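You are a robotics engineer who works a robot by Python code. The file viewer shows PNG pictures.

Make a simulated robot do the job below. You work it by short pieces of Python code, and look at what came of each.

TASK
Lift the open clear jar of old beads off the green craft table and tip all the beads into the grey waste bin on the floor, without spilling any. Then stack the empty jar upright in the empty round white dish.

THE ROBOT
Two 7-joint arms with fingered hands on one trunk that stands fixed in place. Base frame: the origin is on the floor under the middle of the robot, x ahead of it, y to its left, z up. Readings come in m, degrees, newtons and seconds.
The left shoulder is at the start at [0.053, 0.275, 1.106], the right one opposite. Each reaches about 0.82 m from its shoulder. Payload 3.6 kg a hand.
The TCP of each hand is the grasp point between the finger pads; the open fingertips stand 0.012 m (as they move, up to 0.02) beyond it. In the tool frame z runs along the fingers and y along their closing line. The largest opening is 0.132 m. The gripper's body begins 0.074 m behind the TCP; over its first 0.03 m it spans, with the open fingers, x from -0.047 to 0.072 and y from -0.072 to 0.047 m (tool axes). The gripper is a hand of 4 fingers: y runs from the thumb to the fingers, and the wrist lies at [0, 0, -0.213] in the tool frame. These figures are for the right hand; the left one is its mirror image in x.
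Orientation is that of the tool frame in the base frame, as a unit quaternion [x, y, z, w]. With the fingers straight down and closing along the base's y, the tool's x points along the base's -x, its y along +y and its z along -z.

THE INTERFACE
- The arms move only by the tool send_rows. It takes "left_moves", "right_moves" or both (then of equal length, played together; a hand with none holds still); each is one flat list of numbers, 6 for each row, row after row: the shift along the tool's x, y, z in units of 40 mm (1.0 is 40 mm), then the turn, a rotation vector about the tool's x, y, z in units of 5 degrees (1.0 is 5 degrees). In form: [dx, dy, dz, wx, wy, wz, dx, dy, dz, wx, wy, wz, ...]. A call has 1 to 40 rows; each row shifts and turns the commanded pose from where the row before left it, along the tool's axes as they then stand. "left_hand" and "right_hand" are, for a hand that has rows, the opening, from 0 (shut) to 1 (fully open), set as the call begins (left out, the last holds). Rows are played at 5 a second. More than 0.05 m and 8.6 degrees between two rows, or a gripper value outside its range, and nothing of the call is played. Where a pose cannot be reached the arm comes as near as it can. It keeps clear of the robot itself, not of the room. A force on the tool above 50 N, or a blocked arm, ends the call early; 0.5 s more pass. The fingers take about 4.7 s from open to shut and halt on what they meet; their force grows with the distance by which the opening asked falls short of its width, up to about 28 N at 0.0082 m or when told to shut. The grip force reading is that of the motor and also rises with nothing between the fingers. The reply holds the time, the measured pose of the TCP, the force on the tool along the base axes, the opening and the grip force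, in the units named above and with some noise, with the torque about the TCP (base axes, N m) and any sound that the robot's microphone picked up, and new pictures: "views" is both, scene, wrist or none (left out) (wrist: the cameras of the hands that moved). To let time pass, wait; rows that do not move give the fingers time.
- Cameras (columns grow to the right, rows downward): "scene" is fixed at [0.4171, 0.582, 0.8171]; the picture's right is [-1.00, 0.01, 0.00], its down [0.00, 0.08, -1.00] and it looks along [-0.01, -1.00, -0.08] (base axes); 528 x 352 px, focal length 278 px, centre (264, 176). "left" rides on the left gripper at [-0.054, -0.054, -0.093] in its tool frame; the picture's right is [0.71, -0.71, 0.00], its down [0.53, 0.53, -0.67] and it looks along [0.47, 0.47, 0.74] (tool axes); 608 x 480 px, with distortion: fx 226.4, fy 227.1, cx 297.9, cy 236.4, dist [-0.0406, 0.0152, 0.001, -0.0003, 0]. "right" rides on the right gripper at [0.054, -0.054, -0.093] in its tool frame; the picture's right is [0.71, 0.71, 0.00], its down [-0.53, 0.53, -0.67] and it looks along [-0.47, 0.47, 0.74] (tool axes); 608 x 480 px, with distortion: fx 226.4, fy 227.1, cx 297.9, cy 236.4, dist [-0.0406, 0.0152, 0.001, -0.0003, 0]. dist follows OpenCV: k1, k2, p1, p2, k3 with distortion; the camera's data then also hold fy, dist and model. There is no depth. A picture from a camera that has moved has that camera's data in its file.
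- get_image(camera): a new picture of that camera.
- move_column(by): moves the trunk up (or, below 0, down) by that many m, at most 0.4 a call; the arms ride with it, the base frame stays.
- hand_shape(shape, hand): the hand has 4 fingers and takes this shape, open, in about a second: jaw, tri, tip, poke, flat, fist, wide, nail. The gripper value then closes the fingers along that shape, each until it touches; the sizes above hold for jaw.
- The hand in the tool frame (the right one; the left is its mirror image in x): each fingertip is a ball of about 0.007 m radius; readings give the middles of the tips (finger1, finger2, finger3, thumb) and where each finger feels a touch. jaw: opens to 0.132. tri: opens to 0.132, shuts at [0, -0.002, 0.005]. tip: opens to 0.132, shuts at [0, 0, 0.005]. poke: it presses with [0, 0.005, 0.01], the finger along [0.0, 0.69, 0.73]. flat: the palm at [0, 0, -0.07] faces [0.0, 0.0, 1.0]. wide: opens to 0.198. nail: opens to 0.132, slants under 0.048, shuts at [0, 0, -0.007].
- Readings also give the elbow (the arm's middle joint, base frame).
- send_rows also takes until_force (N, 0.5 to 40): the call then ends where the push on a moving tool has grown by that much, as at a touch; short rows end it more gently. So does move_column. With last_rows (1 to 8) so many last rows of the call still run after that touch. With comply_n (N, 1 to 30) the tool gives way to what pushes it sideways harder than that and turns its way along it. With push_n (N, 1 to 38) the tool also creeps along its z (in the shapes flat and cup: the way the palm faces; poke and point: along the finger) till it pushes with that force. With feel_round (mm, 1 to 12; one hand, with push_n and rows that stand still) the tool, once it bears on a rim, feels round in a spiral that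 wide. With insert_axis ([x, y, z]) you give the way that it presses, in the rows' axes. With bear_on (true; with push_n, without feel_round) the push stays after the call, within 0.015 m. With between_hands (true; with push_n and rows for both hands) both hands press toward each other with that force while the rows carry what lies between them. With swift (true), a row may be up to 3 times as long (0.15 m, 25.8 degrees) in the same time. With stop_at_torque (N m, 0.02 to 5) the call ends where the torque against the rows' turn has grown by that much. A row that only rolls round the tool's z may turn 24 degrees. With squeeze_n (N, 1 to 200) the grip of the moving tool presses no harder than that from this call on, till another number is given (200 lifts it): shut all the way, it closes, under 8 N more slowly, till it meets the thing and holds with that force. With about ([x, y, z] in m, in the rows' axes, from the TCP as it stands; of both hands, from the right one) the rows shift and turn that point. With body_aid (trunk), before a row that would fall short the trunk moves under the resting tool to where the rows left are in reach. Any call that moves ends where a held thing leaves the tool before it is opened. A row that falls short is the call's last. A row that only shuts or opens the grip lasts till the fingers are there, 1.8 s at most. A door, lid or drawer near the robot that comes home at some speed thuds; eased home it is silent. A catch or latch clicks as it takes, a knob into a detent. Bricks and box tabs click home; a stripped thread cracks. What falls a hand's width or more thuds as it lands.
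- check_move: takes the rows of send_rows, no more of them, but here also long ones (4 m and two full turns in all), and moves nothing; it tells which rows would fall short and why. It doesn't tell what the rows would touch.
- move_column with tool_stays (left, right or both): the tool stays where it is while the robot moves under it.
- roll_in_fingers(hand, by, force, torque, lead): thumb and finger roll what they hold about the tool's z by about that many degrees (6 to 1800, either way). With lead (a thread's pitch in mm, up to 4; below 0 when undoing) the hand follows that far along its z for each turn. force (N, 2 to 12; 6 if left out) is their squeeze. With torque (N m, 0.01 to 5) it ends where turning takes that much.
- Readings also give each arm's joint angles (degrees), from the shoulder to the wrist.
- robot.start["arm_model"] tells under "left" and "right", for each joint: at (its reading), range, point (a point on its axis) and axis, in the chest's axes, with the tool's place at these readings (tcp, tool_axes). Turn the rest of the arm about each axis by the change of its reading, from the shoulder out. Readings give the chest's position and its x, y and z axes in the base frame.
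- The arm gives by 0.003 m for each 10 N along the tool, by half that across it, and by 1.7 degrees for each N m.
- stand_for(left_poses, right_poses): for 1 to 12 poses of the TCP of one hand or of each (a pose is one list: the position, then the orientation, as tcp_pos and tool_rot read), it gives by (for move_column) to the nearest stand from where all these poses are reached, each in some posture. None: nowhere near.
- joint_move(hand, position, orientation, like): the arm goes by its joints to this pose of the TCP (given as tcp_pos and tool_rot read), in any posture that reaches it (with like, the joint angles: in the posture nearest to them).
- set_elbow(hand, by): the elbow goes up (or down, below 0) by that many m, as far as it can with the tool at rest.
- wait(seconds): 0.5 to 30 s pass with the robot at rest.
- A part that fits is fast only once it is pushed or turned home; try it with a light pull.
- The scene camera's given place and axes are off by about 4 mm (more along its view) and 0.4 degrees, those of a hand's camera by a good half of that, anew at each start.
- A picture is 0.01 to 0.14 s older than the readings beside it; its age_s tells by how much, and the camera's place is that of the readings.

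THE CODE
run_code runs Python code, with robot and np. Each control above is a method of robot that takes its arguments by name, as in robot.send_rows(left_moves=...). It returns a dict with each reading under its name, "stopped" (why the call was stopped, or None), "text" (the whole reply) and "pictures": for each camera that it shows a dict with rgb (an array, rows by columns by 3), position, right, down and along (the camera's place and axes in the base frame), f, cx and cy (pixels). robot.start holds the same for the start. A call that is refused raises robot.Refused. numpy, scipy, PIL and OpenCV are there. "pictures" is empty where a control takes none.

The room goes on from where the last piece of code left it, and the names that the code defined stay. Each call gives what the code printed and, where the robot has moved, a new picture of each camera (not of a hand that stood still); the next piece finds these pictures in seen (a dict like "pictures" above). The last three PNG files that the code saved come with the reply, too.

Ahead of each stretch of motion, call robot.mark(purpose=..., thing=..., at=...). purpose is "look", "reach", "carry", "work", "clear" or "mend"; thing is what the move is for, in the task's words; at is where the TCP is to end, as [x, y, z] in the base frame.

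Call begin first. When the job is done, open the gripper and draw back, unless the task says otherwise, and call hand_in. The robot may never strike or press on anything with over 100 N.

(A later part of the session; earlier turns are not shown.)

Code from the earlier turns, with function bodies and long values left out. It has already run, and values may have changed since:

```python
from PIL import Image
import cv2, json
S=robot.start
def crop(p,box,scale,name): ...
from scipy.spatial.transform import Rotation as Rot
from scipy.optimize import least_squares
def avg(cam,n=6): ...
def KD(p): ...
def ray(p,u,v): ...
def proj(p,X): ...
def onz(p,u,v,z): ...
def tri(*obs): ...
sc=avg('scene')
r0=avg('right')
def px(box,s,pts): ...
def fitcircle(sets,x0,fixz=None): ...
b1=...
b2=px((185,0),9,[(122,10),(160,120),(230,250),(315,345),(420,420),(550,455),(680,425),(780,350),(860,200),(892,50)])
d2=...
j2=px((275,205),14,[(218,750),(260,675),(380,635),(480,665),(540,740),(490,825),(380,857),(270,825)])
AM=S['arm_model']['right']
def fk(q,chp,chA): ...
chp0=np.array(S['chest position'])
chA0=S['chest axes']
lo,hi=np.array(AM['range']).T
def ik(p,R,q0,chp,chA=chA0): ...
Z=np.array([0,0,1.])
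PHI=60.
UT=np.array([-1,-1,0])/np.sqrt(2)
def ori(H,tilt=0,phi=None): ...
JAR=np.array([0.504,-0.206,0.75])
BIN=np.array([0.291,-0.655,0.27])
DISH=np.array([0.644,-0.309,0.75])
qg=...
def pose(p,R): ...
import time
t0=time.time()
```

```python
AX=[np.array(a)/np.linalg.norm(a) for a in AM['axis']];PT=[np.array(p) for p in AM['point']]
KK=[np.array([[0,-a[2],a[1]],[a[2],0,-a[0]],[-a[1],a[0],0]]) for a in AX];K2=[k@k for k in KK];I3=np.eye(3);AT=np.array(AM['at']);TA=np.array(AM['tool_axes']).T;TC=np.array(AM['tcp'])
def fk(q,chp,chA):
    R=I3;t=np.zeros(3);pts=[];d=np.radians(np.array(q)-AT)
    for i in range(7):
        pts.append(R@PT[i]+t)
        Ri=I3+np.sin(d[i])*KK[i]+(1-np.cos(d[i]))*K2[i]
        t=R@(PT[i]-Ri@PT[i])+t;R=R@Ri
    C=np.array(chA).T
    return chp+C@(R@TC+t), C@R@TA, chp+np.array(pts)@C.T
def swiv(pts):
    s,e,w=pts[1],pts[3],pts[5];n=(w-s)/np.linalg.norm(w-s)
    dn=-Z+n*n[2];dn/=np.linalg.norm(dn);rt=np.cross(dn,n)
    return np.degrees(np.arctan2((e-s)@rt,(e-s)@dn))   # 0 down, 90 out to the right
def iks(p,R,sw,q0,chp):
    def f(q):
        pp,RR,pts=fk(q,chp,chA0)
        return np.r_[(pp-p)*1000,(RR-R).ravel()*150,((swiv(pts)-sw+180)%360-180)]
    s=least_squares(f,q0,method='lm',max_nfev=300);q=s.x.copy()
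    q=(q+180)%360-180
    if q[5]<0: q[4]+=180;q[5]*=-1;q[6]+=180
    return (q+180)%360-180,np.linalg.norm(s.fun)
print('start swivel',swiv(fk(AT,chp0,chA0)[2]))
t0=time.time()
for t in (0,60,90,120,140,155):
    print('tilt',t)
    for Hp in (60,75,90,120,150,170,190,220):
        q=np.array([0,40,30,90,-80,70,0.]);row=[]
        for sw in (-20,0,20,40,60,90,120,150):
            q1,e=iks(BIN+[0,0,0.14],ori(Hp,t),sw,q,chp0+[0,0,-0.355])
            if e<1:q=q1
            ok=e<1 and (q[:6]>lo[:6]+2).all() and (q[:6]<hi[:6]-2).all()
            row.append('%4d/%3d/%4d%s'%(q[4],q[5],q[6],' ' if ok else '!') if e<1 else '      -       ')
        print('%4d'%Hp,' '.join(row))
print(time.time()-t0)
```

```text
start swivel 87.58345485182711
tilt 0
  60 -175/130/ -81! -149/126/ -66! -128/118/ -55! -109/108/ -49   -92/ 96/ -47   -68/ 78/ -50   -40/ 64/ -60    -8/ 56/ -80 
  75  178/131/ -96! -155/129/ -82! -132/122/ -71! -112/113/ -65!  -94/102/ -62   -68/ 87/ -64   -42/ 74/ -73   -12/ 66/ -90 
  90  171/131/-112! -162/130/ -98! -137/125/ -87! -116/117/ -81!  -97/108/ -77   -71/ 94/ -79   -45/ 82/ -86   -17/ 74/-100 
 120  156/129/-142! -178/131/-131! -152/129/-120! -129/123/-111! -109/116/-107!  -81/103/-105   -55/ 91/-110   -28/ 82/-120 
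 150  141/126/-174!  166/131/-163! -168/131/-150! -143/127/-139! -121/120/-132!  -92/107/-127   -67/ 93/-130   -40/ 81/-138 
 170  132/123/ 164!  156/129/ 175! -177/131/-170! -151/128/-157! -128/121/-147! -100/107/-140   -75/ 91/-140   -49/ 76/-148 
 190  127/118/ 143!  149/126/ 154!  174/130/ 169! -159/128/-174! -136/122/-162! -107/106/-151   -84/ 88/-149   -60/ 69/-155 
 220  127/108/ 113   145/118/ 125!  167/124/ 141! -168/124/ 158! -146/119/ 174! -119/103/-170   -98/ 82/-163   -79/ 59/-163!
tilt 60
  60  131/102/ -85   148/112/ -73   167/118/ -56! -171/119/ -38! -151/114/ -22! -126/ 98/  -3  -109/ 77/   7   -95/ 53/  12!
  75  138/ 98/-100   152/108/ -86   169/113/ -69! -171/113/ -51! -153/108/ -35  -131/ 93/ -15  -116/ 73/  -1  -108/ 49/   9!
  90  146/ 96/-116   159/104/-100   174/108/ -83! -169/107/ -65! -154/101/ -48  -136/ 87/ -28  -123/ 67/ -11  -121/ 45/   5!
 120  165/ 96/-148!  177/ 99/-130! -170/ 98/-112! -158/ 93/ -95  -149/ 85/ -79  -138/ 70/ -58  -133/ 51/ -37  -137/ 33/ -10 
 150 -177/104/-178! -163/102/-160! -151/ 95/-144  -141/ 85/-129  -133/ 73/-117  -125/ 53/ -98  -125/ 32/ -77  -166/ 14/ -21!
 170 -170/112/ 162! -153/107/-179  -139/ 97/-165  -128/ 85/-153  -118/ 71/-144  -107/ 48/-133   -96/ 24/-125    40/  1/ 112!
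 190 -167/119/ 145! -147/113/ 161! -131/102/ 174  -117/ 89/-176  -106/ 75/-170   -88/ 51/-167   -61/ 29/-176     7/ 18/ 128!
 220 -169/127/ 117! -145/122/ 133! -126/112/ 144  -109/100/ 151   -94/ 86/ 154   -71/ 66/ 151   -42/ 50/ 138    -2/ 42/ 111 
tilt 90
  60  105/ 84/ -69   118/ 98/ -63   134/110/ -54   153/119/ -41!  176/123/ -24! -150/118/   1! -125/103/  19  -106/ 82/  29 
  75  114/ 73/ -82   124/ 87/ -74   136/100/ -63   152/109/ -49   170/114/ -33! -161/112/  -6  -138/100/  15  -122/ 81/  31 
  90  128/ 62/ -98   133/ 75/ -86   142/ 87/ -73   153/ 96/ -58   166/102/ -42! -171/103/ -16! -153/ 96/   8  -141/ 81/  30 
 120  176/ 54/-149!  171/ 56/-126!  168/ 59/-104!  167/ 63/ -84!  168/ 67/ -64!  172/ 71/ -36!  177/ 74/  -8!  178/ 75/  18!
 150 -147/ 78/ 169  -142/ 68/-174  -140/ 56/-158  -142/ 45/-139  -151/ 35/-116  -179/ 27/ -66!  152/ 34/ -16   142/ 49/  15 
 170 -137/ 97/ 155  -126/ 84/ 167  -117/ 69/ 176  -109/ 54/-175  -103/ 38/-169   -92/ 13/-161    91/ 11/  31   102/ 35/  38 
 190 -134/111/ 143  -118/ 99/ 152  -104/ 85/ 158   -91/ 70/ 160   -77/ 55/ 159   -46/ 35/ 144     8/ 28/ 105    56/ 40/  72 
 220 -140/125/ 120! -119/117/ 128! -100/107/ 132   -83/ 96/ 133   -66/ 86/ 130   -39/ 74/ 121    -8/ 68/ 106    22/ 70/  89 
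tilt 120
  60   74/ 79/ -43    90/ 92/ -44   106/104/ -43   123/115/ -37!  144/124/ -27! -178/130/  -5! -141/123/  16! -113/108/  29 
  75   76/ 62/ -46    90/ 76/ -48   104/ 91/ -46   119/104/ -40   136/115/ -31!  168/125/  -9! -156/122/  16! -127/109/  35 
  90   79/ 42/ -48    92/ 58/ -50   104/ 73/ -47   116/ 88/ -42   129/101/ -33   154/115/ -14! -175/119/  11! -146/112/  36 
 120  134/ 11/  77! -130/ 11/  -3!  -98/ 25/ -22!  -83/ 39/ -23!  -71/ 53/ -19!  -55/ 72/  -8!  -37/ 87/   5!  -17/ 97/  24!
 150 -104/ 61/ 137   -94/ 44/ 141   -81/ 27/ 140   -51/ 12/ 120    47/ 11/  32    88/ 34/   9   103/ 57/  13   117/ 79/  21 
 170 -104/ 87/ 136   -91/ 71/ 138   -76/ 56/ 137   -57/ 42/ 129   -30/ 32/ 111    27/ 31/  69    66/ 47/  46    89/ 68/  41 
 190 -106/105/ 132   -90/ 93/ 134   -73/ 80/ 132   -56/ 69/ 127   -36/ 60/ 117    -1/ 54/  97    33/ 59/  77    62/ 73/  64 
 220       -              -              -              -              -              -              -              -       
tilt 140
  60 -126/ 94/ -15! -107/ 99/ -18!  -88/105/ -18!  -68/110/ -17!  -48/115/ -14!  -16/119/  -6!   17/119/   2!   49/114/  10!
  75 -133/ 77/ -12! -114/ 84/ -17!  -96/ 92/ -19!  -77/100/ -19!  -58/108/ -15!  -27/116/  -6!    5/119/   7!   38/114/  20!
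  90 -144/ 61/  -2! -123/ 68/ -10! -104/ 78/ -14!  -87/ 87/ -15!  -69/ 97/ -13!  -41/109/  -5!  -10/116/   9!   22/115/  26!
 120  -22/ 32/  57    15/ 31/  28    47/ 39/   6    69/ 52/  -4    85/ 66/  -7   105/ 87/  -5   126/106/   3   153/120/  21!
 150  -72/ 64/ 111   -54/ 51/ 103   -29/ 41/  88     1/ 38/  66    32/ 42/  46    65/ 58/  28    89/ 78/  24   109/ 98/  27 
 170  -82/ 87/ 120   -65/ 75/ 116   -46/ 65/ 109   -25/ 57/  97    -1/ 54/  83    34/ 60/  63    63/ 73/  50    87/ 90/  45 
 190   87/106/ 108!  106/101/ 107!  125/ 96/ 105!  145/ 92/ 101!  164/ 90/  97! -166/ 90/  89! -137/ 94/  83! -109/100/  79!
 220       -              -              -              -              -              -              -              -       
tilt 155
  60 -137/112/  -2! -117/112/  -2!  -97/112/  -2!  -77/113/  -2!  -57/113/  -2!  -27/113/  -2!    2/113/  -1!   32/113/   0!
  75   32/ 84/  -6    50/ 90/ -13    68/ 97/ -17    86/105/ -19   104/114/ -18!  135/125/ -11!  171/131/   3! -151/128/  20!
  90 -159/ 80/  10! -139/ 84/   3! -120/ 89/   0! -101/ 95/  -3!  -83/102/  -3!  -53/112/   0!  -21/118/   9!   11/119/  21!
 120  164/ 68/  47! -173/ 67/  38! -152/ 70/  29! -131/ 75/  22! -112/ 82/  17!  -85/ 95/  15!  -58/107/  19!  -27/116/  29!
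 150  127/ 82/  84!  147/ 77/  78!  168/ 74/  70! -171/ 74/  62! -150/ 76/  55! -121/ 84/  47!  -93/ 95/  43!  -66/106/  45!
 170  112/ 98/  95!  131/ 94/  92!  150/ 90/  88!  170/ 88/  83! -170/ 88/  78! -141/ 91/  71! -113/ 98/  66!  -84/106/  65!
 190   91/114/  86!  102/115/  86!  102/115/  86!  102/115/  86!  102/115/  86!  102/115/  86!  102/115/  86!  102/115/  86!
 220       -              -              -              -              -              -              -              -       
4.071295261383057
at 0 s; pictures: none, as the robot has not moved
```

```python
from scipy.interpolate import PchipInterpolator as PC, CubicSpline
from scipy.spatial.transform import Slerp
HG=25.
HPf=PC([0,30,60,90,120,140,160],[-75,-103,-132,-158,-183,-200,-215])
for sw in (50,75,100):
    q=np.array([42,53,-42,109,-119,68,73.]);print('sw',sw)
    for n,p,R,dz in [('grasp',JAR+[0,0,0.044],ori(HG),0),('dish',DISH+[0,0,0.047],ori(HG),0),('over',BIN+[0,0,0.5],ori(-75),0)]+[('t%d'%t,BIN+[0,0,0.13],ori(float(HPf(t)),t),-0.355) for t in range(0,161,20)]:
        q,e=iks(p,R,sw,q,chp0+[0,0,dz]);print(n,q.round(0),round(e,2))
def rows_for(p0,R0,poses):
    out=[];p,R=p0,R0
    for p1,R1 in poses:
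        out+=list(R.T@(p1-p)/0.04)+list(np.degrees(Rot.from_matrix(R.T@R1).as_rotvec())/5);p,R=p1,R1
    return [float(v) for v in out]
def ease(n): 
    s=np.arange(1,n+1)/n; return s*s*(3-2*s)
def meas(r): return np.array(r['right_tcp_pos']),Rot.from_quat(r['right_tool_rot']).as_matrix()
def bez(pts,s):
    pts=[np.array(p,float) for p in pts]
    while len(pts)>1: pts=[a+(b-a)*s for a,b in zip(pts,pts[1:])]
    return pts[0]
def path(pts,R0,R1,n):
    sl=Slerp([0,1],Rot.from_matrix([R0,R1])); return [(bez(pts,s),sl(s).as_matrix()) for s in ease(n)]
def mx(rows):
    a=np.array(rows).reshape(-1,6); return (np.linalg.norm(a[:,:3],axis=1).max()*0.04,np.linalg.norm(a[:,3:],axis=1).max()*5)
cp,cR=meas(S)
RG=ori(HG); pre=JAR+[0,0,0.128]-0.005*RG[:,2]
pl=path([cp,pre+[-0.03,-0.03,0.08],pre],cR,RG,14)
rw=rows_for(cp,cR,pl);print(mx(rw));print(robot.check_move(right_moves=rw)['text'])
```

```text
sw 50
grasp [  33.   38.  -29.  113. -140.   85.   68.] 0.02
dish [  47.   39.  -24.   73. -128.   73.   41.] 0.02
over [ -11.   44.   26.  113. -158.   98.  109.] 0.02
t0 [ -12.   43.   25.  112. -160.   96.  109.] 0.02
t20 [  -4.   50.   27.   97. -139.  106.  122.] 0.02
t40 [  -3.   54.   32.   83. -120.  105.  134.] 0.02
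t60 [  -9.   52.   38.   75. -102.   96.  144.] 0.02
t80 [-16.  45.  45.  76. -86.  83. 148.] 0.02
t100 [-21.  34.  46.  80. -71.  65. 143.] 0.02
t120 [-23.  23.  42.  81. -46.  48. 121.] 0.02
t140 [-20.  19.  33.  75.  -1.  48.  76.] 0.02
t160 [-9. 22. 21. 55. 28. 74. 48.] 0.02
sw 75
grasp [  47.   54.  -51.  114. -131.   70.   84.] 0.02
dish [  56.   51.  -48.   74. -111.   59.   49.] 0.02
over [ -20.   63.   16.  112. -145.   88.  128.] 0.02
t0 [ -19.   62.   14.  111. -146.   86.  128.] 0.02
t20 [ -12.   67.   15.   96. -122.   91.  135.] 0.02
t40 [ -12.   68.   18.   82. -101.   89.  140.] 0.02
t60 [-18.  65.  24.  75. -82.  80. 144.] 0.02
t80 [-26.  57.  30.  75. -66.  67. 144.] 0.02
t100 [-31.  46.  30.  79. -46.  50. 133.] 0.02
t120 [-31.  37.  24.  81. -11.  40.  99.] 0.02
t140 [-25.  32.  13.  75.  31.  52.  56.] 0.02
t160 [-11.  33.  -1.  55.  52.  82.  39.] 0.02
sw 100
grasp [  71.   62.  -82.  114. -127.   53.  100.] 0.02
dish [ 71.  57. -78.  74. -95.  44.  54.] 0.02
over [ 152.  136. -176.  110. -139.   70.  143.] 0.02
t0 [ 155.  137. -180.  108. -141.   69.  143.] 0.02
t20 [ 164.  133.  178.   93. -110.   70.  140.] 0.02
t40 [165. 134. 179.  77. -84.  69. 136.] 0.02
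t60 [ 158.  139. -175.   69.  -62.   65.  133.] 0.02
t80 [ 149.  147. -168.   68.  -40.   57.  127.] 0.02
t100 [ 145.  157. -168.   71.  -14.   48.  109.] 0.02
t120 [ 147.  166. -174.   71.   21.   49.   78.] 0.02
t140 [158. 171. 172.  62.  51.  68.  51.] 0.02
t160 [-177.  178.  152.   29.   73.   97.   47.] 0.02
(np.float64(0.04267137184342291), np.float64(8.012237854998592))
right hand would fall short: row 10, 11, 12, 14 (row 10: joint 1, 2 at its end (1 is at the shoulder); short by 0.014 m and 3.0 degrees; another posture of the arm reaches the last pose; with body_aid the robot looks for a place from which the rows are in reach)
right fingertips at the last pose, as now bent (base frame): [[0.485, -0.271, 0.854], [0.442, -0.179, 0.854], [0.522, -0.142, 0.905], [0.566, -0.235, 0.905]]
at 0 s; pictures: scene
```

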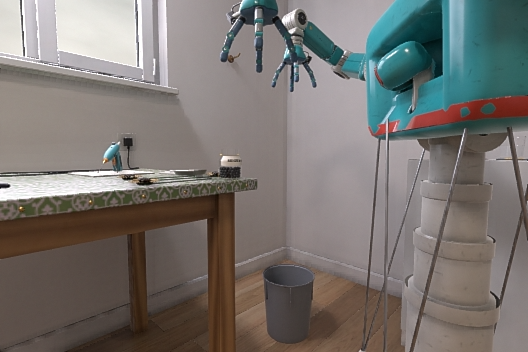

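```python
qp,e=iks(pre,RG,68,np.array([47,54,-45,114,-125,75,80.]),chp0);print(qp,e)
for s in np.linspace(0,1,9):
    p,R,pts=fk(AT+(qp-AT)*s,chp0,chA0);tips=p+np.array(S['right_fingertips'])@R.T
    print(p.round(3),R[:,2].round(2),'lowtip',tips[:,2].min().round(3),'maxy',tips[:,1].max().round(3),'wrist',pts[5].round(3))
```

```text
[  50.4301   53.8103  -38.6993  118.143  -122.5932   83.6436   82.2022] 0.018408247057633654
[ 0.296 -0.427  1.072] [-0. -0. -1.] lowtip 1.066 maxy -0.355 wrist [ 0.296 -0.427  1.285]
[ 0.324 -0.435  1.041] [ 0.06  0.04 -1.  ] lowtip 1.03 maxy -0.363 wrist [ 0.31  -0.443  1.253]
[ 0.353 -0.433  1.009] [ 0.12  0.07 -0.99] lowtip 0.994 maxy -0.362 wrist [ 0.328 -0.447  1.22 ]
[ 0.384 -0.421  0.977] [ 0.17  0.09 -0.98] lowtip 0.958 maxy -0.352 wrist [ 0.347 -0.44   1.186]
[ 0.414 -0.398  0.948] [ 0.22  0.11 -0.97] lowtip 0.925 maxy -0.332 wrist [ 0.366 -0.421  1.155]
[ 0.443 -0.364  0.923] [ 0.28  0.13 -0.95] lowtip 0.896 maxy -0.303 wrist [ 0.384 -0.391  1.126]
[ 0.468 -0.32   0.904] [ 0.33  0.15 -0.93] lowtip 0.874 maxy -0.267 wrist [ 0.397 -0.351  1.102]
[ 0.488 -0.267  0.89 ] [ 0.39  0.17 -0.9 ] lowtip 0.859 maxy -0.207 wrist [ 0.405 -0.304  1.082]
[ 0.502 -0.207  0.882] [ 0.45  0.21 -0.87] lowtip 0.852 maxy -0.14 wrist [ 0.405 -0.252  1.067]
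at 0 s; pictures: none, as the robot has not moved
```

```python
def L(v): return [float(x) for x in v]
def show(r):
    for k in r:
        if k.startswith('right') or k in('stopped','t','chest position','left_tcp_pos','trunk travel left (down, up)') or 'sound' in k: print(k,r[k])
robot.mark(purpose='reach',thing='open clear jar of old beads',at=L(JAR+[0,0,0.046]))
r=robot.joint_move(hand='right',position=L(pre),orientation=pose(pre,RG)[3:],like=L(qp))
print(r['text']);cp,cR=pre.copy(),RG.copy()
sc1=avg('scene');r1=avg('right')
crop(sc1,(180,70,300,200),8,'a.png')
crop(r1,(150,100,450,340),4,'b.png')
```

```text
t: 3.0
left_tcp_pos: [0.4189, -0.0126, 1.0234]
left_tool_rot: [0.001, 1.0, 0.0, -0.001]
left_force: [-0.7, -0.4, -0.6]
left_moment: [-0.04, -0.01, -0.01]
left_gripper_width: 0.1318
left_gripper_force: 0.1
left_shape: jaw
left_fingertips: [[-0.0726, 0.0003, 0.0048], [0.0005, 0.0729, 0.0058], [0.0724, -0.0003, 0.0052], [0.0002, -0.0729, 0.0048]]
left_joint angles: [101.8, 23.6, -60.9, 84.5, -81.0, 103.4, -6.0]
left_elbow: [0.3596, 0.2607, 1.1657]
right_tcp_pos: [0.5021, -0.2065, 0.8836]
right_tool_rot: [-0.555, 0.791, -0.044, 0.254]
right_force: [0.8, -0.4, 0.1]
right_moment: [0.0, 0.0, -0.03]
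right_gripper_width: 0.1318
right_gripper_force: 0.0
right_shape: jaw
right_fingertips: [[0.0724, -0.0001, 0.0056], [0.0, 0.0718, 0.0051], [-0.0726, 0.0004, 0.0054], [-0.0008, -0.0735, 0.0054]]
right_joint angles: [50.4, 53.8, -38.1, 118.1, -122.3, 84.0, 81.9]
right_elbow: [0.2597, -0.4897, 0.9864]
trunk travel left (down, up): [-0.361, 0.315]
chest position: [0.0134, -0.0004, 1.0845]
chest axes: [[0.9984, 0.0001, -0.0574], [-0.0001, 1.0, 0.0001], [0.0574, -0.0001, 0.9984]]
at 3 s; pictures: scene, right, a.png, b.png
```

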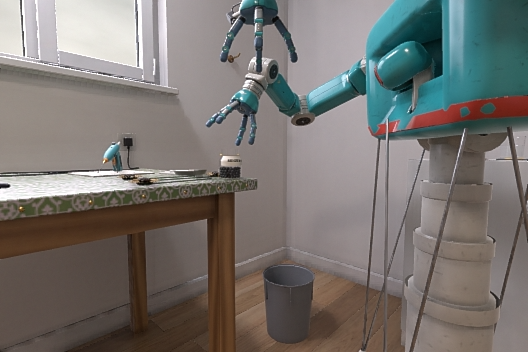

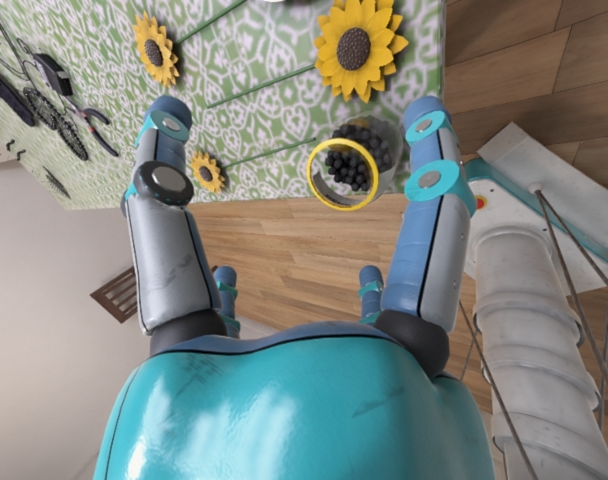

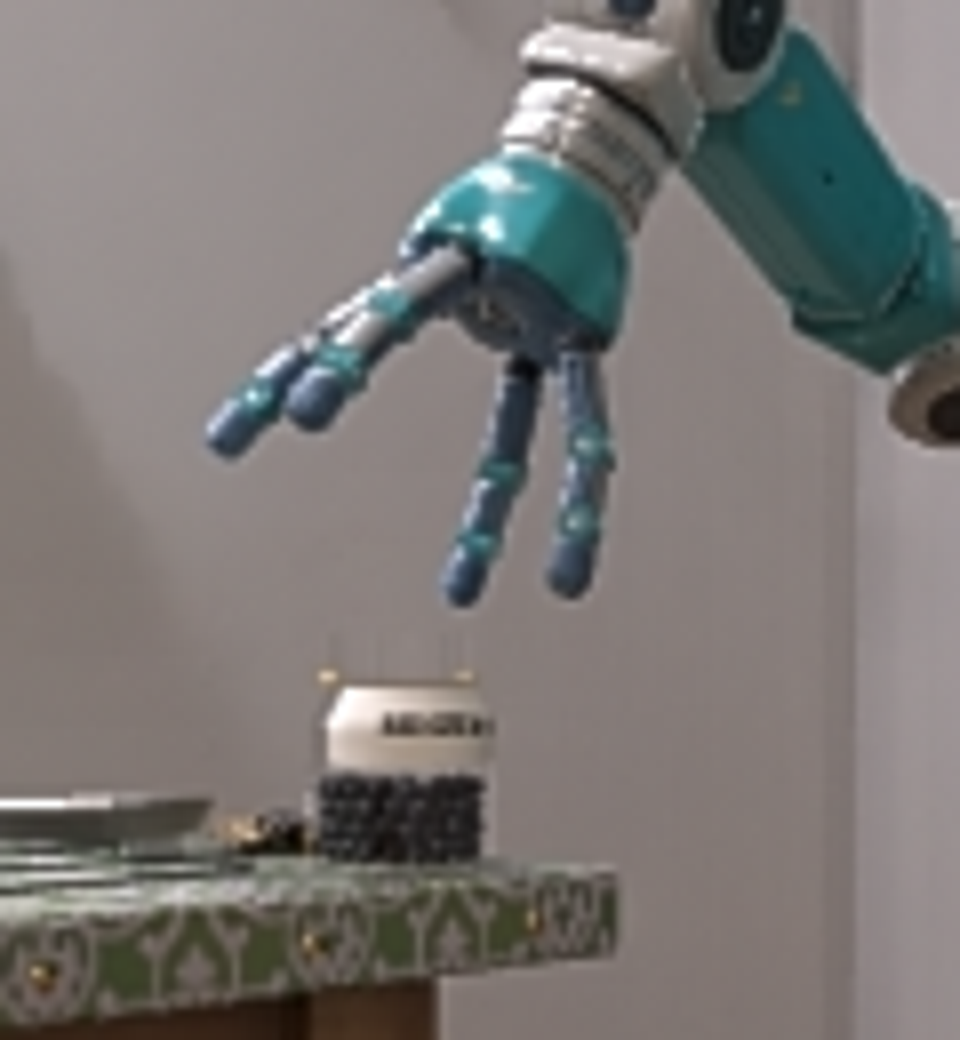

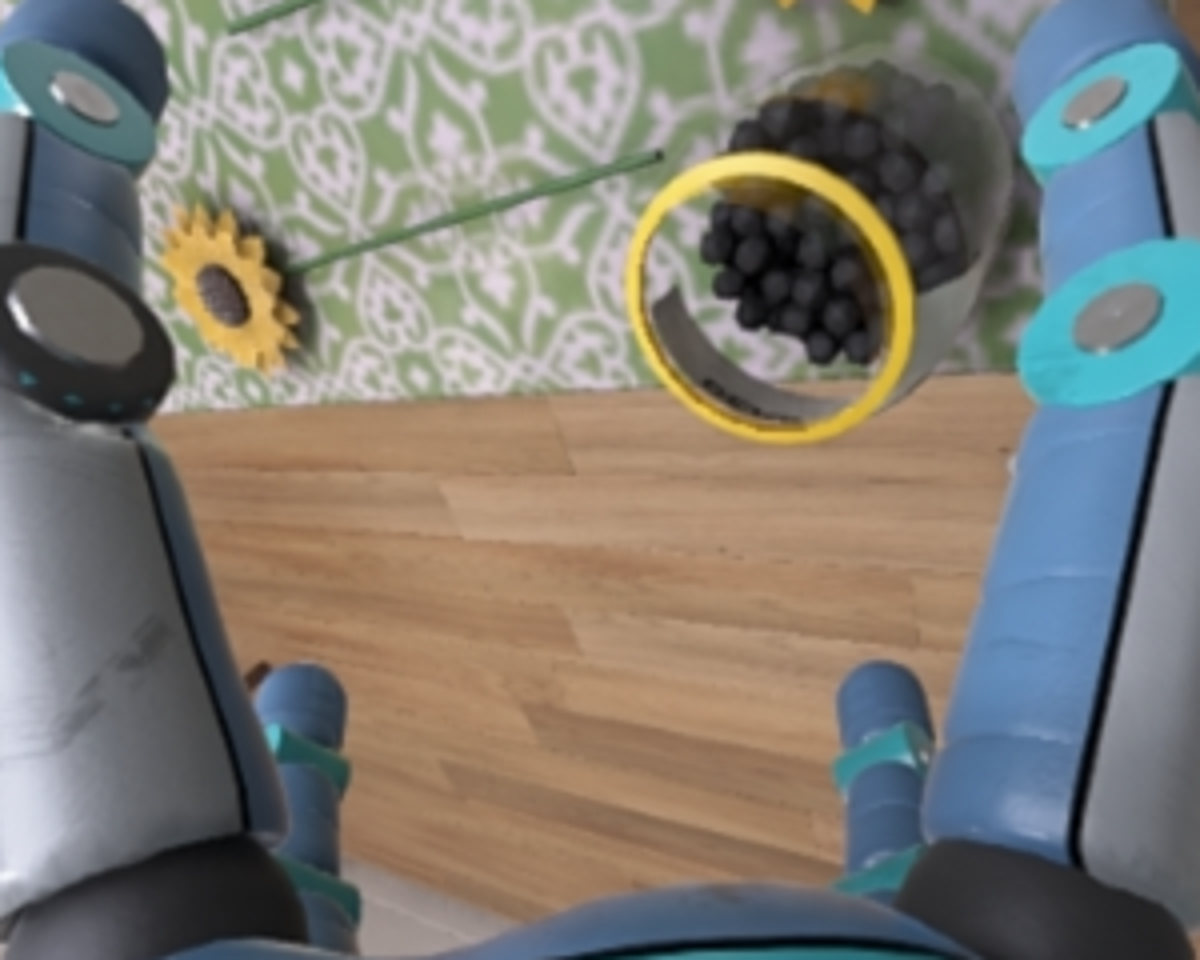

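```python
def ringpts(p,box):
    a=p['rgb'].astype(float);m=(a[...,0]>170)&(a[...,1]>140)&(a[...,2]<110)&(a[...,0]-a[...,2]>110)
    mm=np.zeros_like(m);mm[box[1]:box[3],box[0]:box[2]]=1;v,u=np.nonzero(m&mm)
    c=np.array([(u.min()+u.max())/2,(v.min()+v.max())/2]);an=np.degrees(np.arctan2(v-c[1],u-c[0]))//15
    return [(u[an==k].mean(),v[an==k].mean()) for k in np.unique(an)]
j3=ringpts(r1,(300,135,385,215))
x,e=fitcircle([(r0,j2),(r1,j3),(sc,[(237.6,154.0),(220.2,154.0)])],[0.504,-0.206,0.817,0.025]);print(x,e)
crop(r1,(295,100,415,220),8,'a.png')
# contrast-stretched side view
a=np.mean([sc['rgb'],sc1['rgb'],avg('scene',20)['rgb']],0)[142:184,212:248].mean(2)
im=np.clip((a-np.median(a[:6]))*8+128,0,255).astype(np.uint8)
Image.fromarray(im).resize((36*22,42*22),Image.NEAREST).save('b.png')
def overlay(p,box,s,curves,name):
    im=np.array(Image.fromarray(p['rgb'].astype(np.uint8)).crop(box).resize((int((box[2]-box[0])*s),int((box[3]-box[1])*s)),Image.BICUBIC))
    for c in curves:
        for u,v in proj(p,c): cv2.circle(im,(int((u+.5-box[0])*s),int((v+.5-box[1])*s)),2,(255,0,0),-1)
    Image.fromarray(im).save(name)
def circ(c,rad,R=np.eye(3),n=48):
    th=np.linspace(0,2*np.pi,n,endpoint=False);return np.array(c)+np.stack([rad*np.cos(th),rad*np.sin(th),0*th],1)@R.T
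overlay(r1,(295,100,415,220),8,[circ([x[0],x[1],0.75],0.033),circ([x[0],x[1],0.80],0.033),circ([x[0],x[1],0.833],0.024)],'c.png')
print('flower',tri((r0,270.4,239.4),(r1,353.5,47.5)),'stemend',tri((r0,273.3,285),(r1,207.3,106)))
```

```text
[ 0.5036 -0.2062  0.8173  0.0254] 1.4746303530410563
flower (array([ 0.5545, -0.2621,  0.7577]), [np.float64(0.00041265535392320704), np.float64(0.0004126553539232153)]) stemend (array([ 0.6519, -0.1659,  0.792 ]), [np.float64(0.00041241876938774775), np.float64(0.00041241876938780207)])
at 3 s; pictures: a.png, b.png, c.png
```

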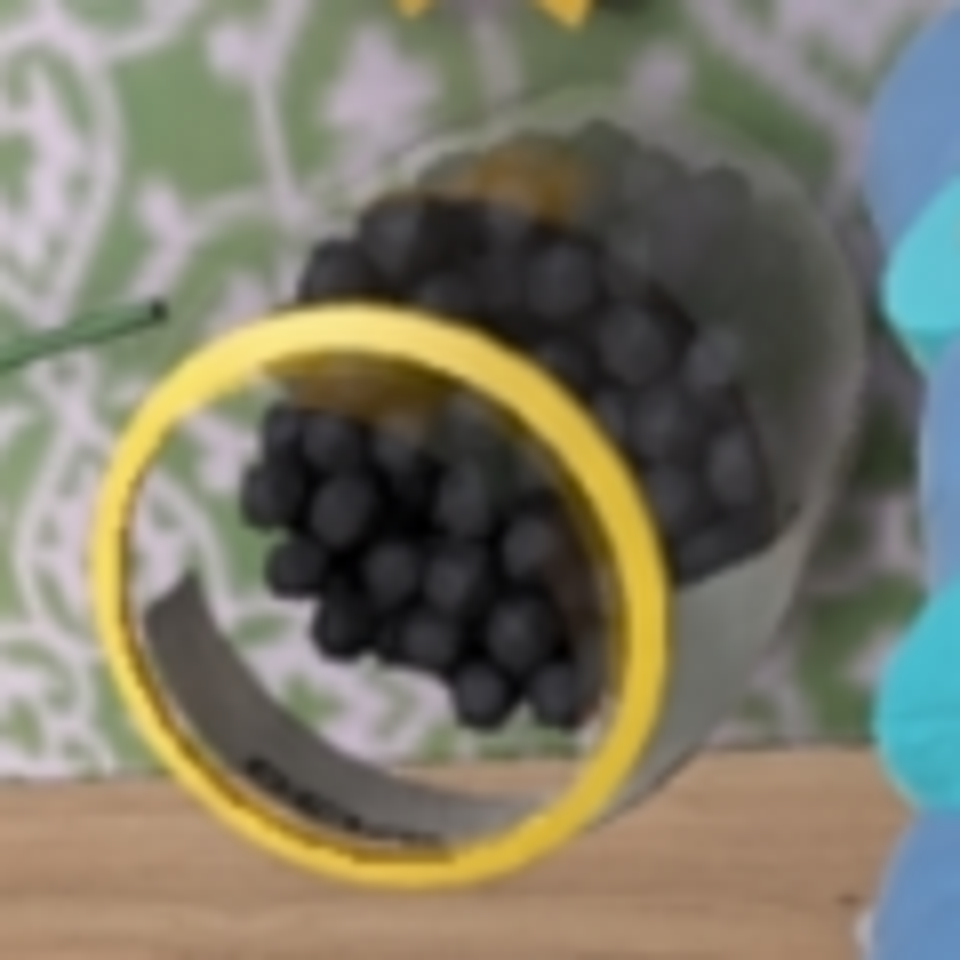

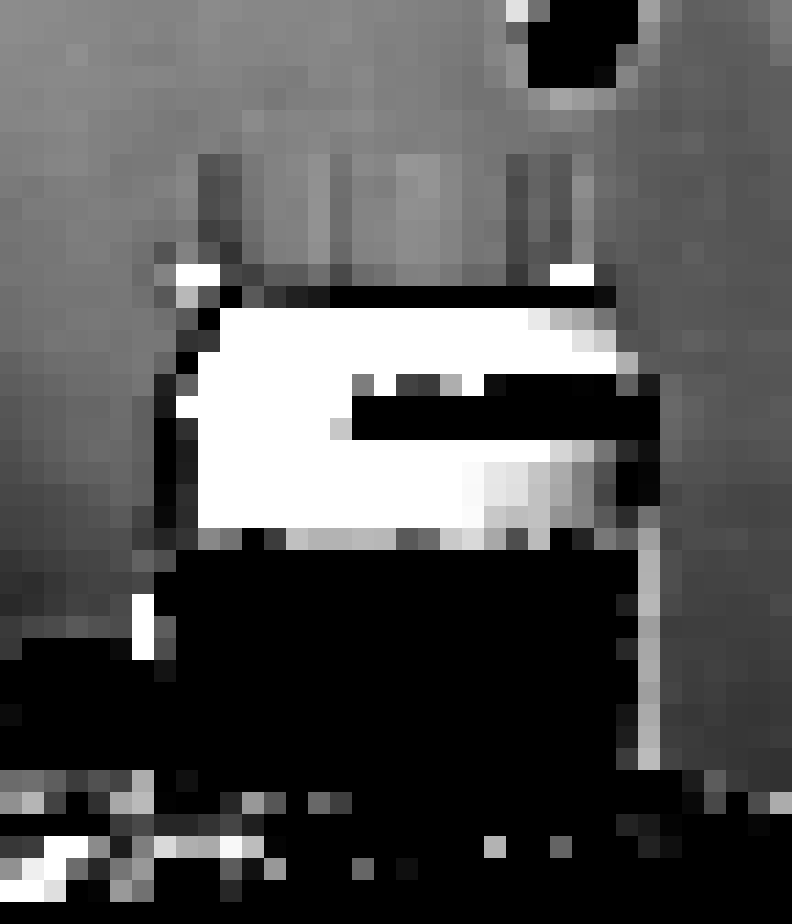

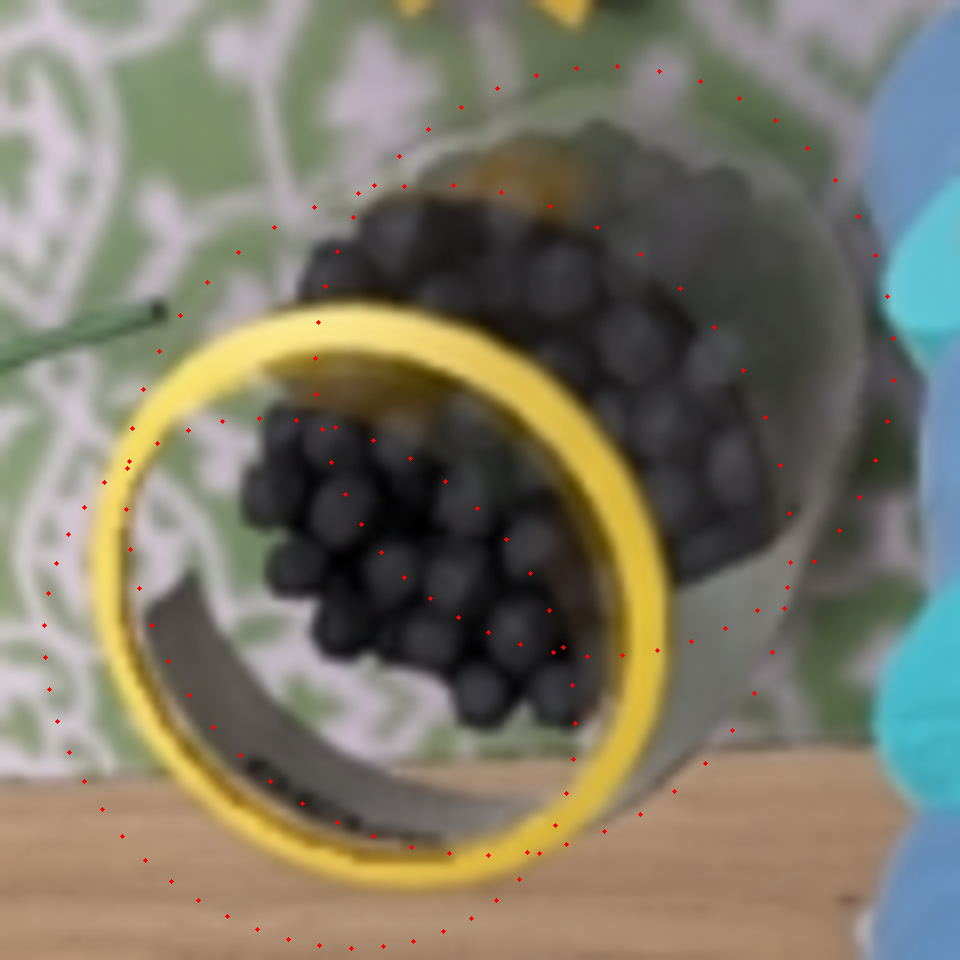

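```python
JAR=np.array([0.5036,-0.2062,0.75]);HGR=0.0385
def go(pl,check=True,**kw):
    global cp,cR,r
    rw=rows_for(cp,cR,pl)
    if check:
        t=robot.check_move(right_moves=rw)['text'];print(mx(rw),t)
        if 'would fall short' in t: return None
    r=robot.send_rows(right_moves=rw,**kw);cp,cR=pl[-1]
    print('\n'.join(l for l in r['text'].split('\n') if not l.startswith(('left','chest axes'))))
    p,R=meas(r);print('err',p-cp,np.degrees(Rot.from_matrix(R@cR.T).as_rotvec()))
    return r
gp=JAR+[0,0,HGR]-0.005*RG[:,2]
robot.mark(purpose='reach',thing='open clear jar of old beads',at=L(gp))
go(path([cp,gp],cR,RG,8),right_hand=0.7)
sc2=avg('scene');r2=avg('right')
crop(sc2,(190,110,280,190),11,'a.png')
crop(r2,(150,100,450,340),4,'b.png')
```

```text
(np.float64(0.01643184575640116), np.float64(1.9981830696222925e-15)) every row is in reach
right fingertips at the last pose, as now bent (base frame): [[0.485, -0.271, 0.763], [0.442, -0.179, 0.763], [0.522, -0.141, 0.814], [0.566, -0.234, 0.814]]
t: 5.1
right_tcp_pos: [0.5015, -0.208, 0.7925]
right_tool_rot: [-0.555, 0.791, -0.044, 0.254]
right_force: [0.2, 0.2, 0.6]
right_moment: [0.0, 0.01, 0.04]
right_gripper_width: 0.0912
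right_gripper_force: 0.0
right_shape: jaw
right_fingertips: [[0.0521, -0.0002, 0.0059], [-0.0009, 0.0524, 0.0065], [-0.0524, 0.0003, 0.0063], [0.0001, -0.0528, 0.0062]]
right_joint angles: [41.7, 50.6, -43.5, 114.1, -132.9, 74.7, 79.9]
right_elbow: [0.2317, -0.4856, 0.9417]
right joints allow a turn about the tool's z of: [130.0, -340.0]
trunk travel left (down, up): [-0.361, 0.315]
chest position: [0.0134, -0.0004, 1.0845]
err [ 0.0002 -0.0007 -0.0003] [-0.0003  0.1383  0.126 ]
at 5 s; pictures: scene, right, a.png, b.png
```

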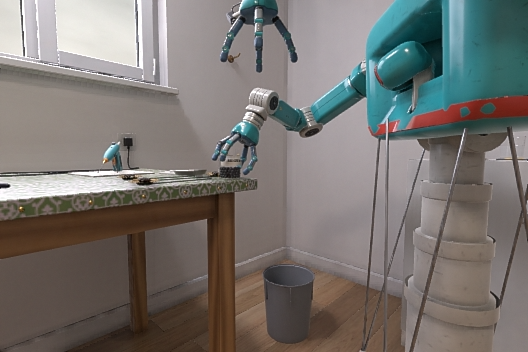

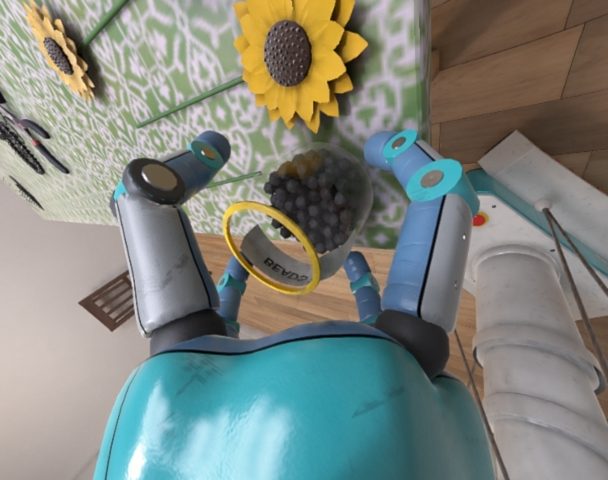

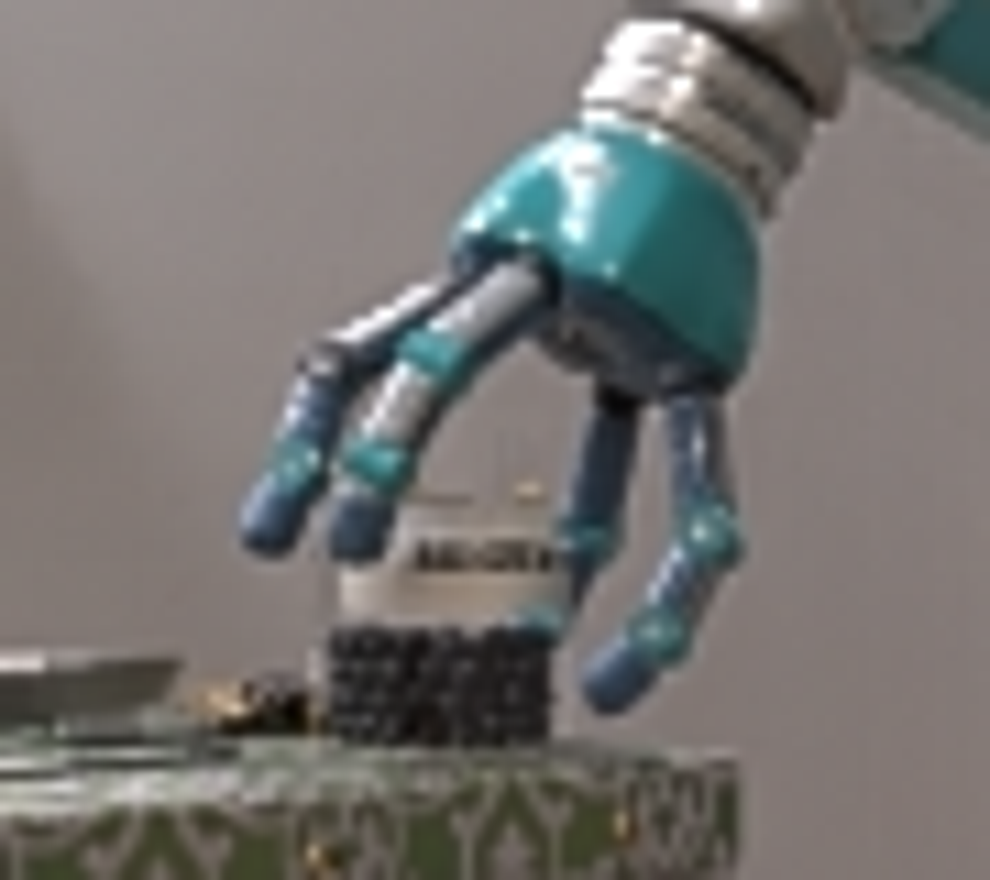

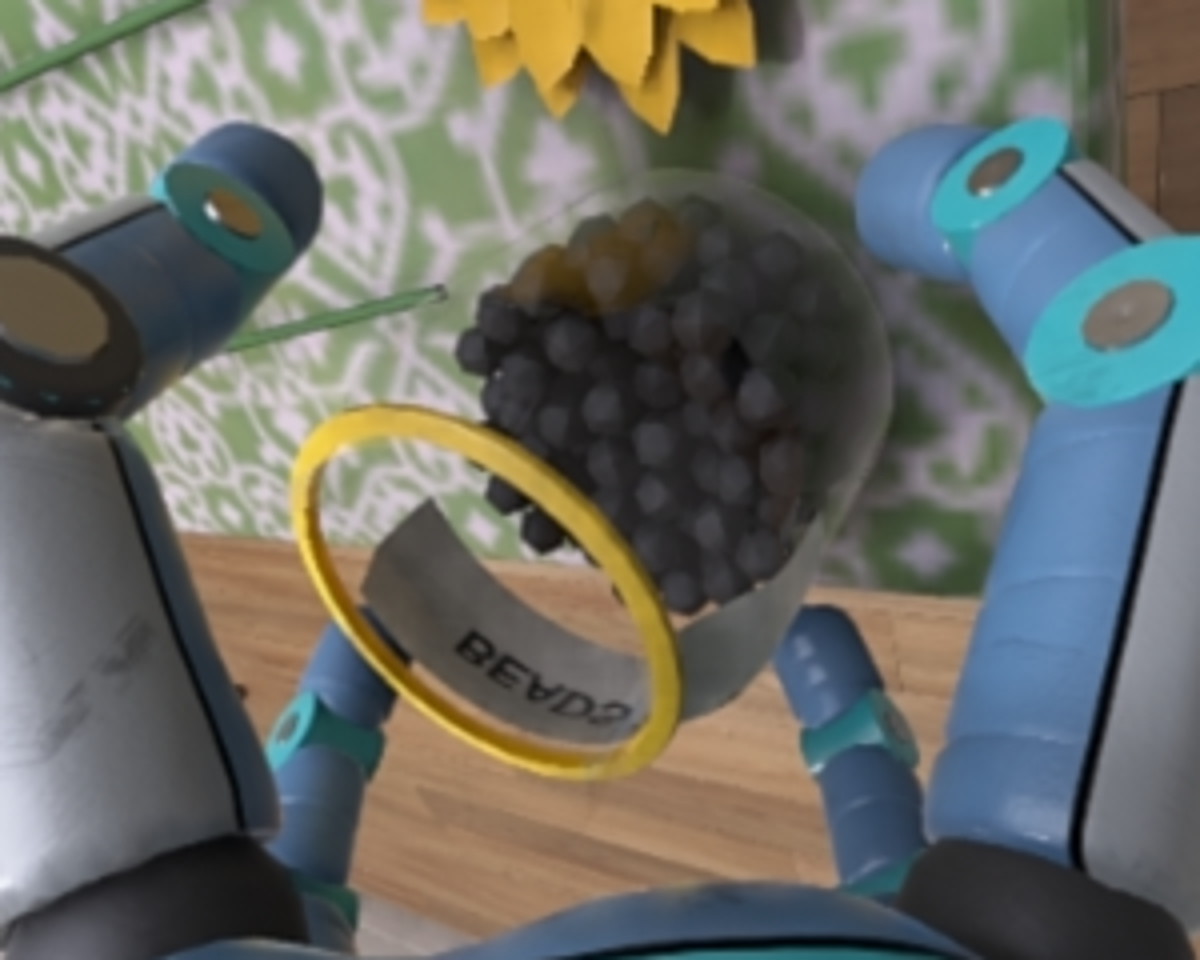

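```python
j4=ringpts(r2,(215,195,330,300))
x,e=fitcircle([(r1,j3),(r2,j4)],[0.504,-0.206,0.817,0.025]);print(x,e)
print('stem',tri((r1,314.5,138.5),(r2,259.8,172.8)))
if np.linalg.norm(x[:2]-JAR[:2])<0.003:
    robot.mark(purpose='reach',thing='open clear jar of old beads',at=L(gp))
    go([(cp,cR)]*5,check=False,right_hand=0.0,squeeze_n=14)
    sc3=avg('scene');r3=avg('right')
    crop(sc3,(190,110,280,190),11,'a.png')
    crop(r3,(150,100,450,340),4,'b.png')
```

```text
[ 0.5042 -0.2053  0.8159  0.0255] 2.4862537945375465
stem (array([ 0.5516, -0.1839,  0.7527]), [np.float64(5.250253346537041e-05), np.float64(5.2502533465331974e-05)])
t: 8.2
right_tcp_pos: [0.5014, -0.2079, 0.7925]
right_tool_rot: [-0.555, 0.791, -0.044, 0.254]
right_force: [0.3, 0.3, -0.2]
right_mean force: [-0.07, 0.0, 0.03]
right_moment: [-0.04, 0.04, 0.04]
right_gripper_width: 0.0645
right_gripper_force: 14.1
right_shape: jaw
right_fingertips: [[0.0381, 0.0005, 0.0047], [0.0001, 0.0369, 0.0057], [-0.0385, -0.0003, 0.0043], [-0.0006, -0.0388, 0.0047]]
right_touch: [[0.0346, -0.0002, 0.0061], [0.001, 0.0334, 0.0067], [-0.0344, 0.0002, 0.0027], [-0.0015, -0.0359, 0.0033]]
right_joint angles: [41.7, 50.5, -43.5, 114.1, -132.8, 74.8, 79.9]
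right_elbow: [0.2317, -0.4856, 0.9417]
right joints allow a turn about the tool's z of: [130.0, -340.0]
trunk travel left (down, up): [-0.361, 0.315]
chest position: [0.0134, -0.0004, 1.0845]
err [ 0.0001 -0.0006 -0.0003] [-0.0003  0.1383  0.126 ]
at 8 s; pictures: scene, right, a.png, b.png
```

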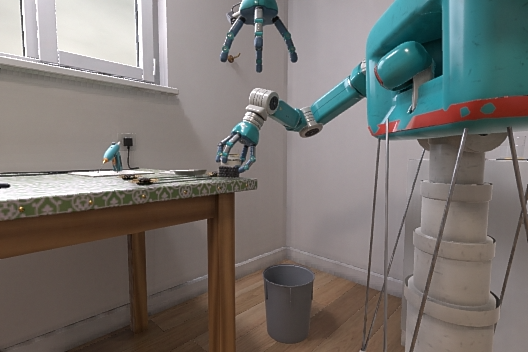

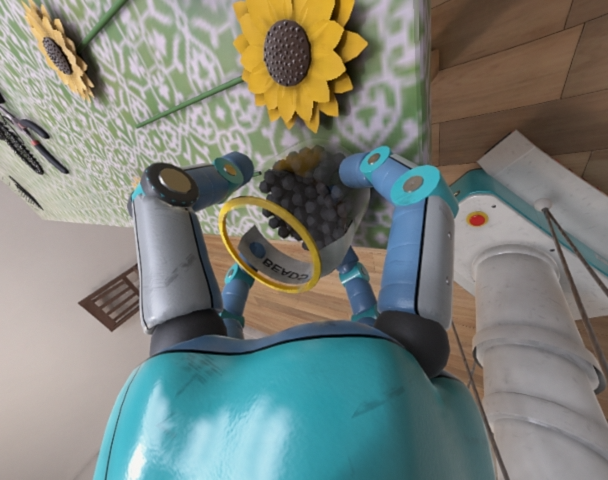

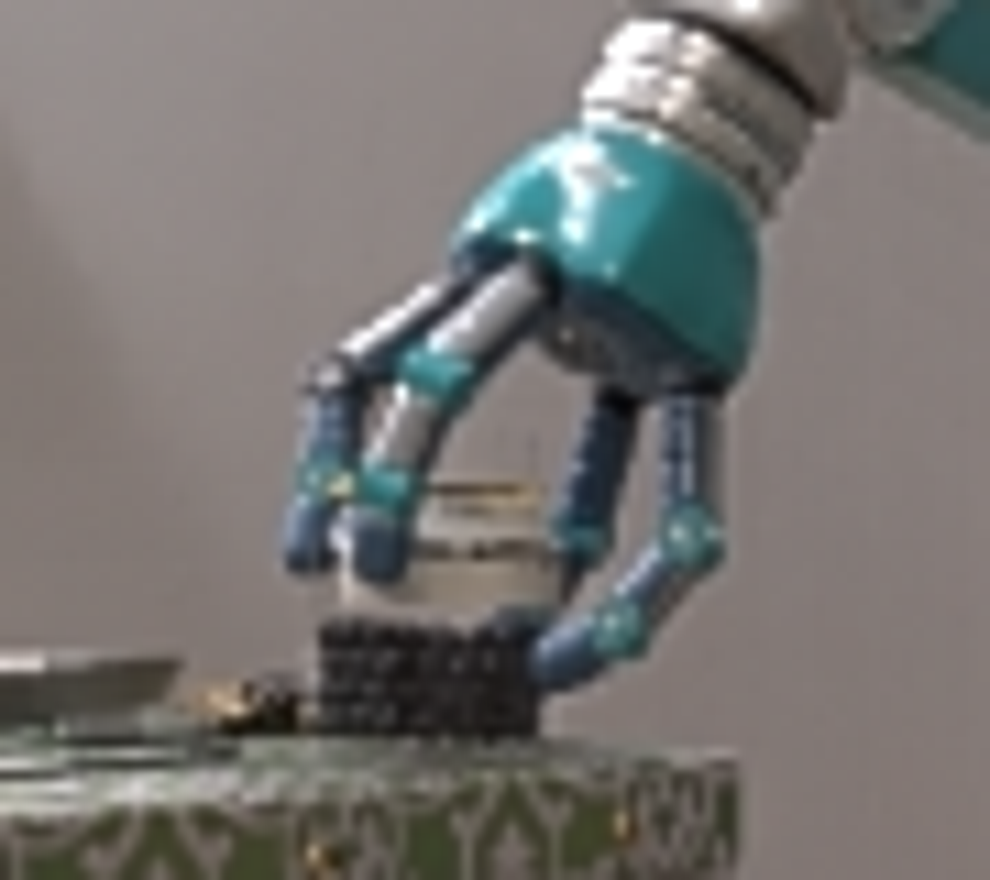

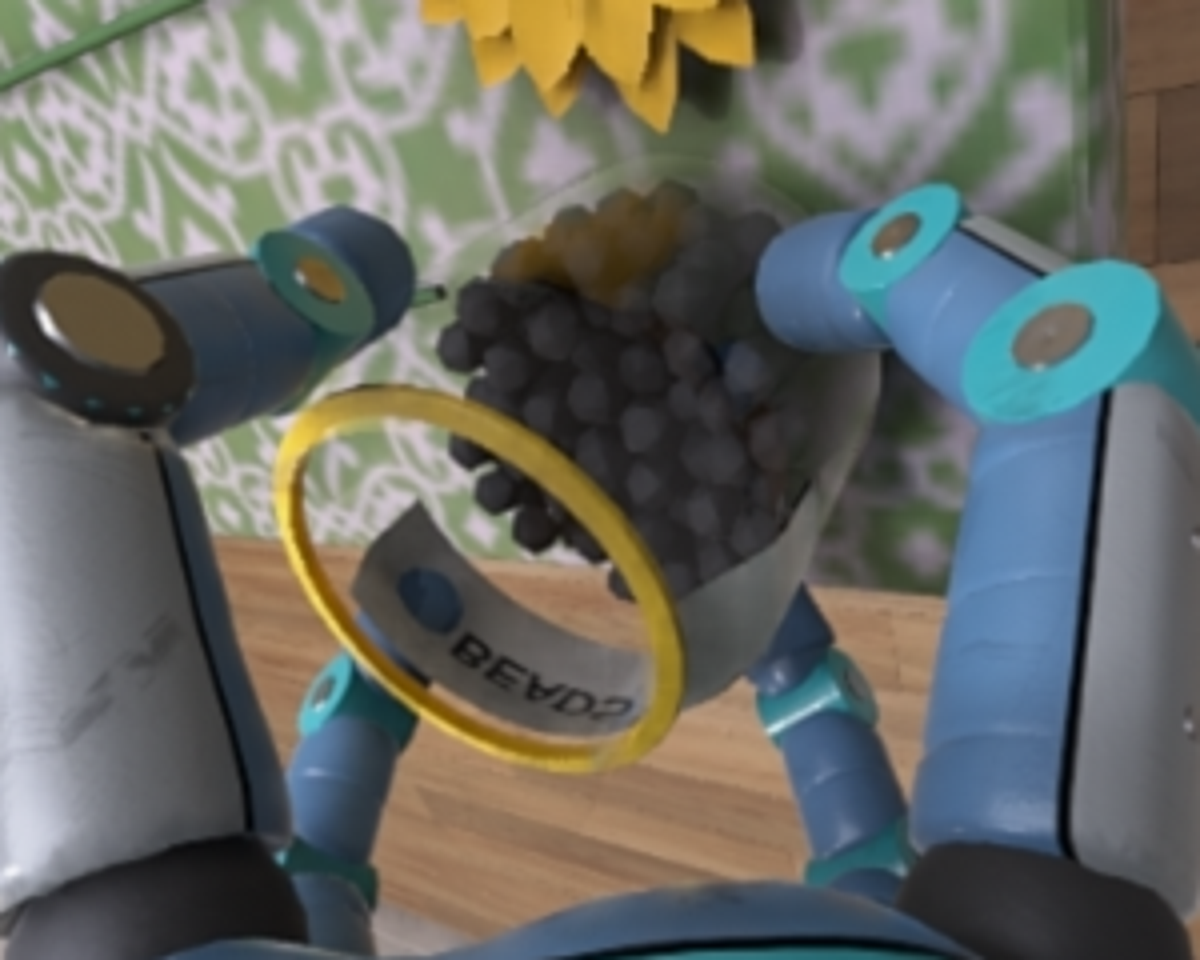

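```python
hv=lambda H:np.array([np.cos(np.radians(H)),np.sin(np.radians(H)),0])
aT=RG.T@Z;bT=RG.T@hv(HG);oT=RG.T@(JAR+[0.002,0,0.001]-gp);lipT=oT+0.083*aT+0.022*bT
DZ=0.355
SPH=[(np.array([0,0,z]),rr) for z,rr in((-0.085,0.052),(-0.11,0.048),(-0.135,0.04),(-0.16,0.038),(-0.185,0.042),(-0.213,0.05))]+[(np.array([0.054,-0.054,-0.098]),0.03)]
for d in([1,0],[0,1],[-1,0],[0,-1]): SPH+=[(np.r_[np.array(d)*rr,z],0.012) for rr,z in((0.04,0.005),(0.063,-0.033),(0.05,-0.06))]
SPH+=[(oT+aT*h,0.04) for h in(0.02,0.06)]
RIM=np.vstack([circ(BIN-[0,0,d],0.119-d*0.08,n=90) for d in np.arange(0,0.2,0.02)])
def clear(p,R): return min(np.linalg.norm(RIM-(p+R@c),axis=1).min()-rr for c,rr in SPH)
LZ=PC([0,45,80,110,125,140,160],[0.40,0.35,0.312,0.308,0.325,0.352,0.395])
LO=PC([0,60,100,125,160],[0.022,-0.012,-0.018,-0.012,0.005])
def pour(t,dz=0):
    H=float(HPf(t));R=ori(H,t);lip=np.r_[BIN[:2],LZ(t)+dz]+hv(H)*LO(t);return lip-R@lipT,R
for t in range(0,161,10): p,R=pour(t);print(t,p,round(clear(p,R),3))
lift=gp+[0,0,0.05]
pb,Rb=pour(0,DZ)
def carry(p0,p1,H0,H1,n,ctrl):
    return [(bez([p0]+ctrl+[p1],s),ori(H0+(H1-H0)*s)) for s in ease(n)]
ctrl=[lift+[-0.05,-0.07,0.04],np.r_[pb[:2]+[0.03,0.10],0.84]]
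pl=[(lift,RG)]+carry(lift,pb,HG,-75,14,ctrl)+[pour(t,DZ) for t in np.linspace(0,160,25)[1:]]
print(robot.check_move(right_moves=rows_for(cp,cR,pl))['text'])
```

```text
0 [ 0.2907 -0.6506  0.3588] 0.093
10 [ 0.2899 -0.6361  0.3528] 0.077
20 [ 0.2938 -0.6232  0.3479] 0.061
30 [ 0.3014 -0.6135  0.344 ] 0.047
40 [ 0.3116 -0.6079  0.3409] 0.037
50 [ 0.3226 -0.607   0.3377] 0.029
60 [ 0.3323 -0.6104  0.3327] 0.023
70 [ 0.3396 -0.6166  0.3291] 0.021
80 [ 0.3442 -0.6247  0.3308] 0.024
90 [ 0.3457 -0.6338  0.3362] 0.033
100 [ 0.3437 -0.6431  0.3416] 0.043
110 [ 0.3372 -0.6515  0.3468] 0.055
120 [ 0.327  -0.6577  0.3609] 0.053
130 [ 0.3152 -0.6608  0.3795] 0.044
140 [ 0.3023 -0.66    0.4005] 0.037
150 [ 0.2895 -0.6552  0.4213] 0.03
160 [ 0.2777 -0.6467  0.4427] 0.02
every row is in reach
right fingertips at the last pose, as now bent (base frame): [[0.282, -0.617, 0.821], [0.252, -0.66, 0.821], [0.28, -0.681, 0.78], [0.312, -0.636, 0.779]]
at 8 s; pictures: scene
```

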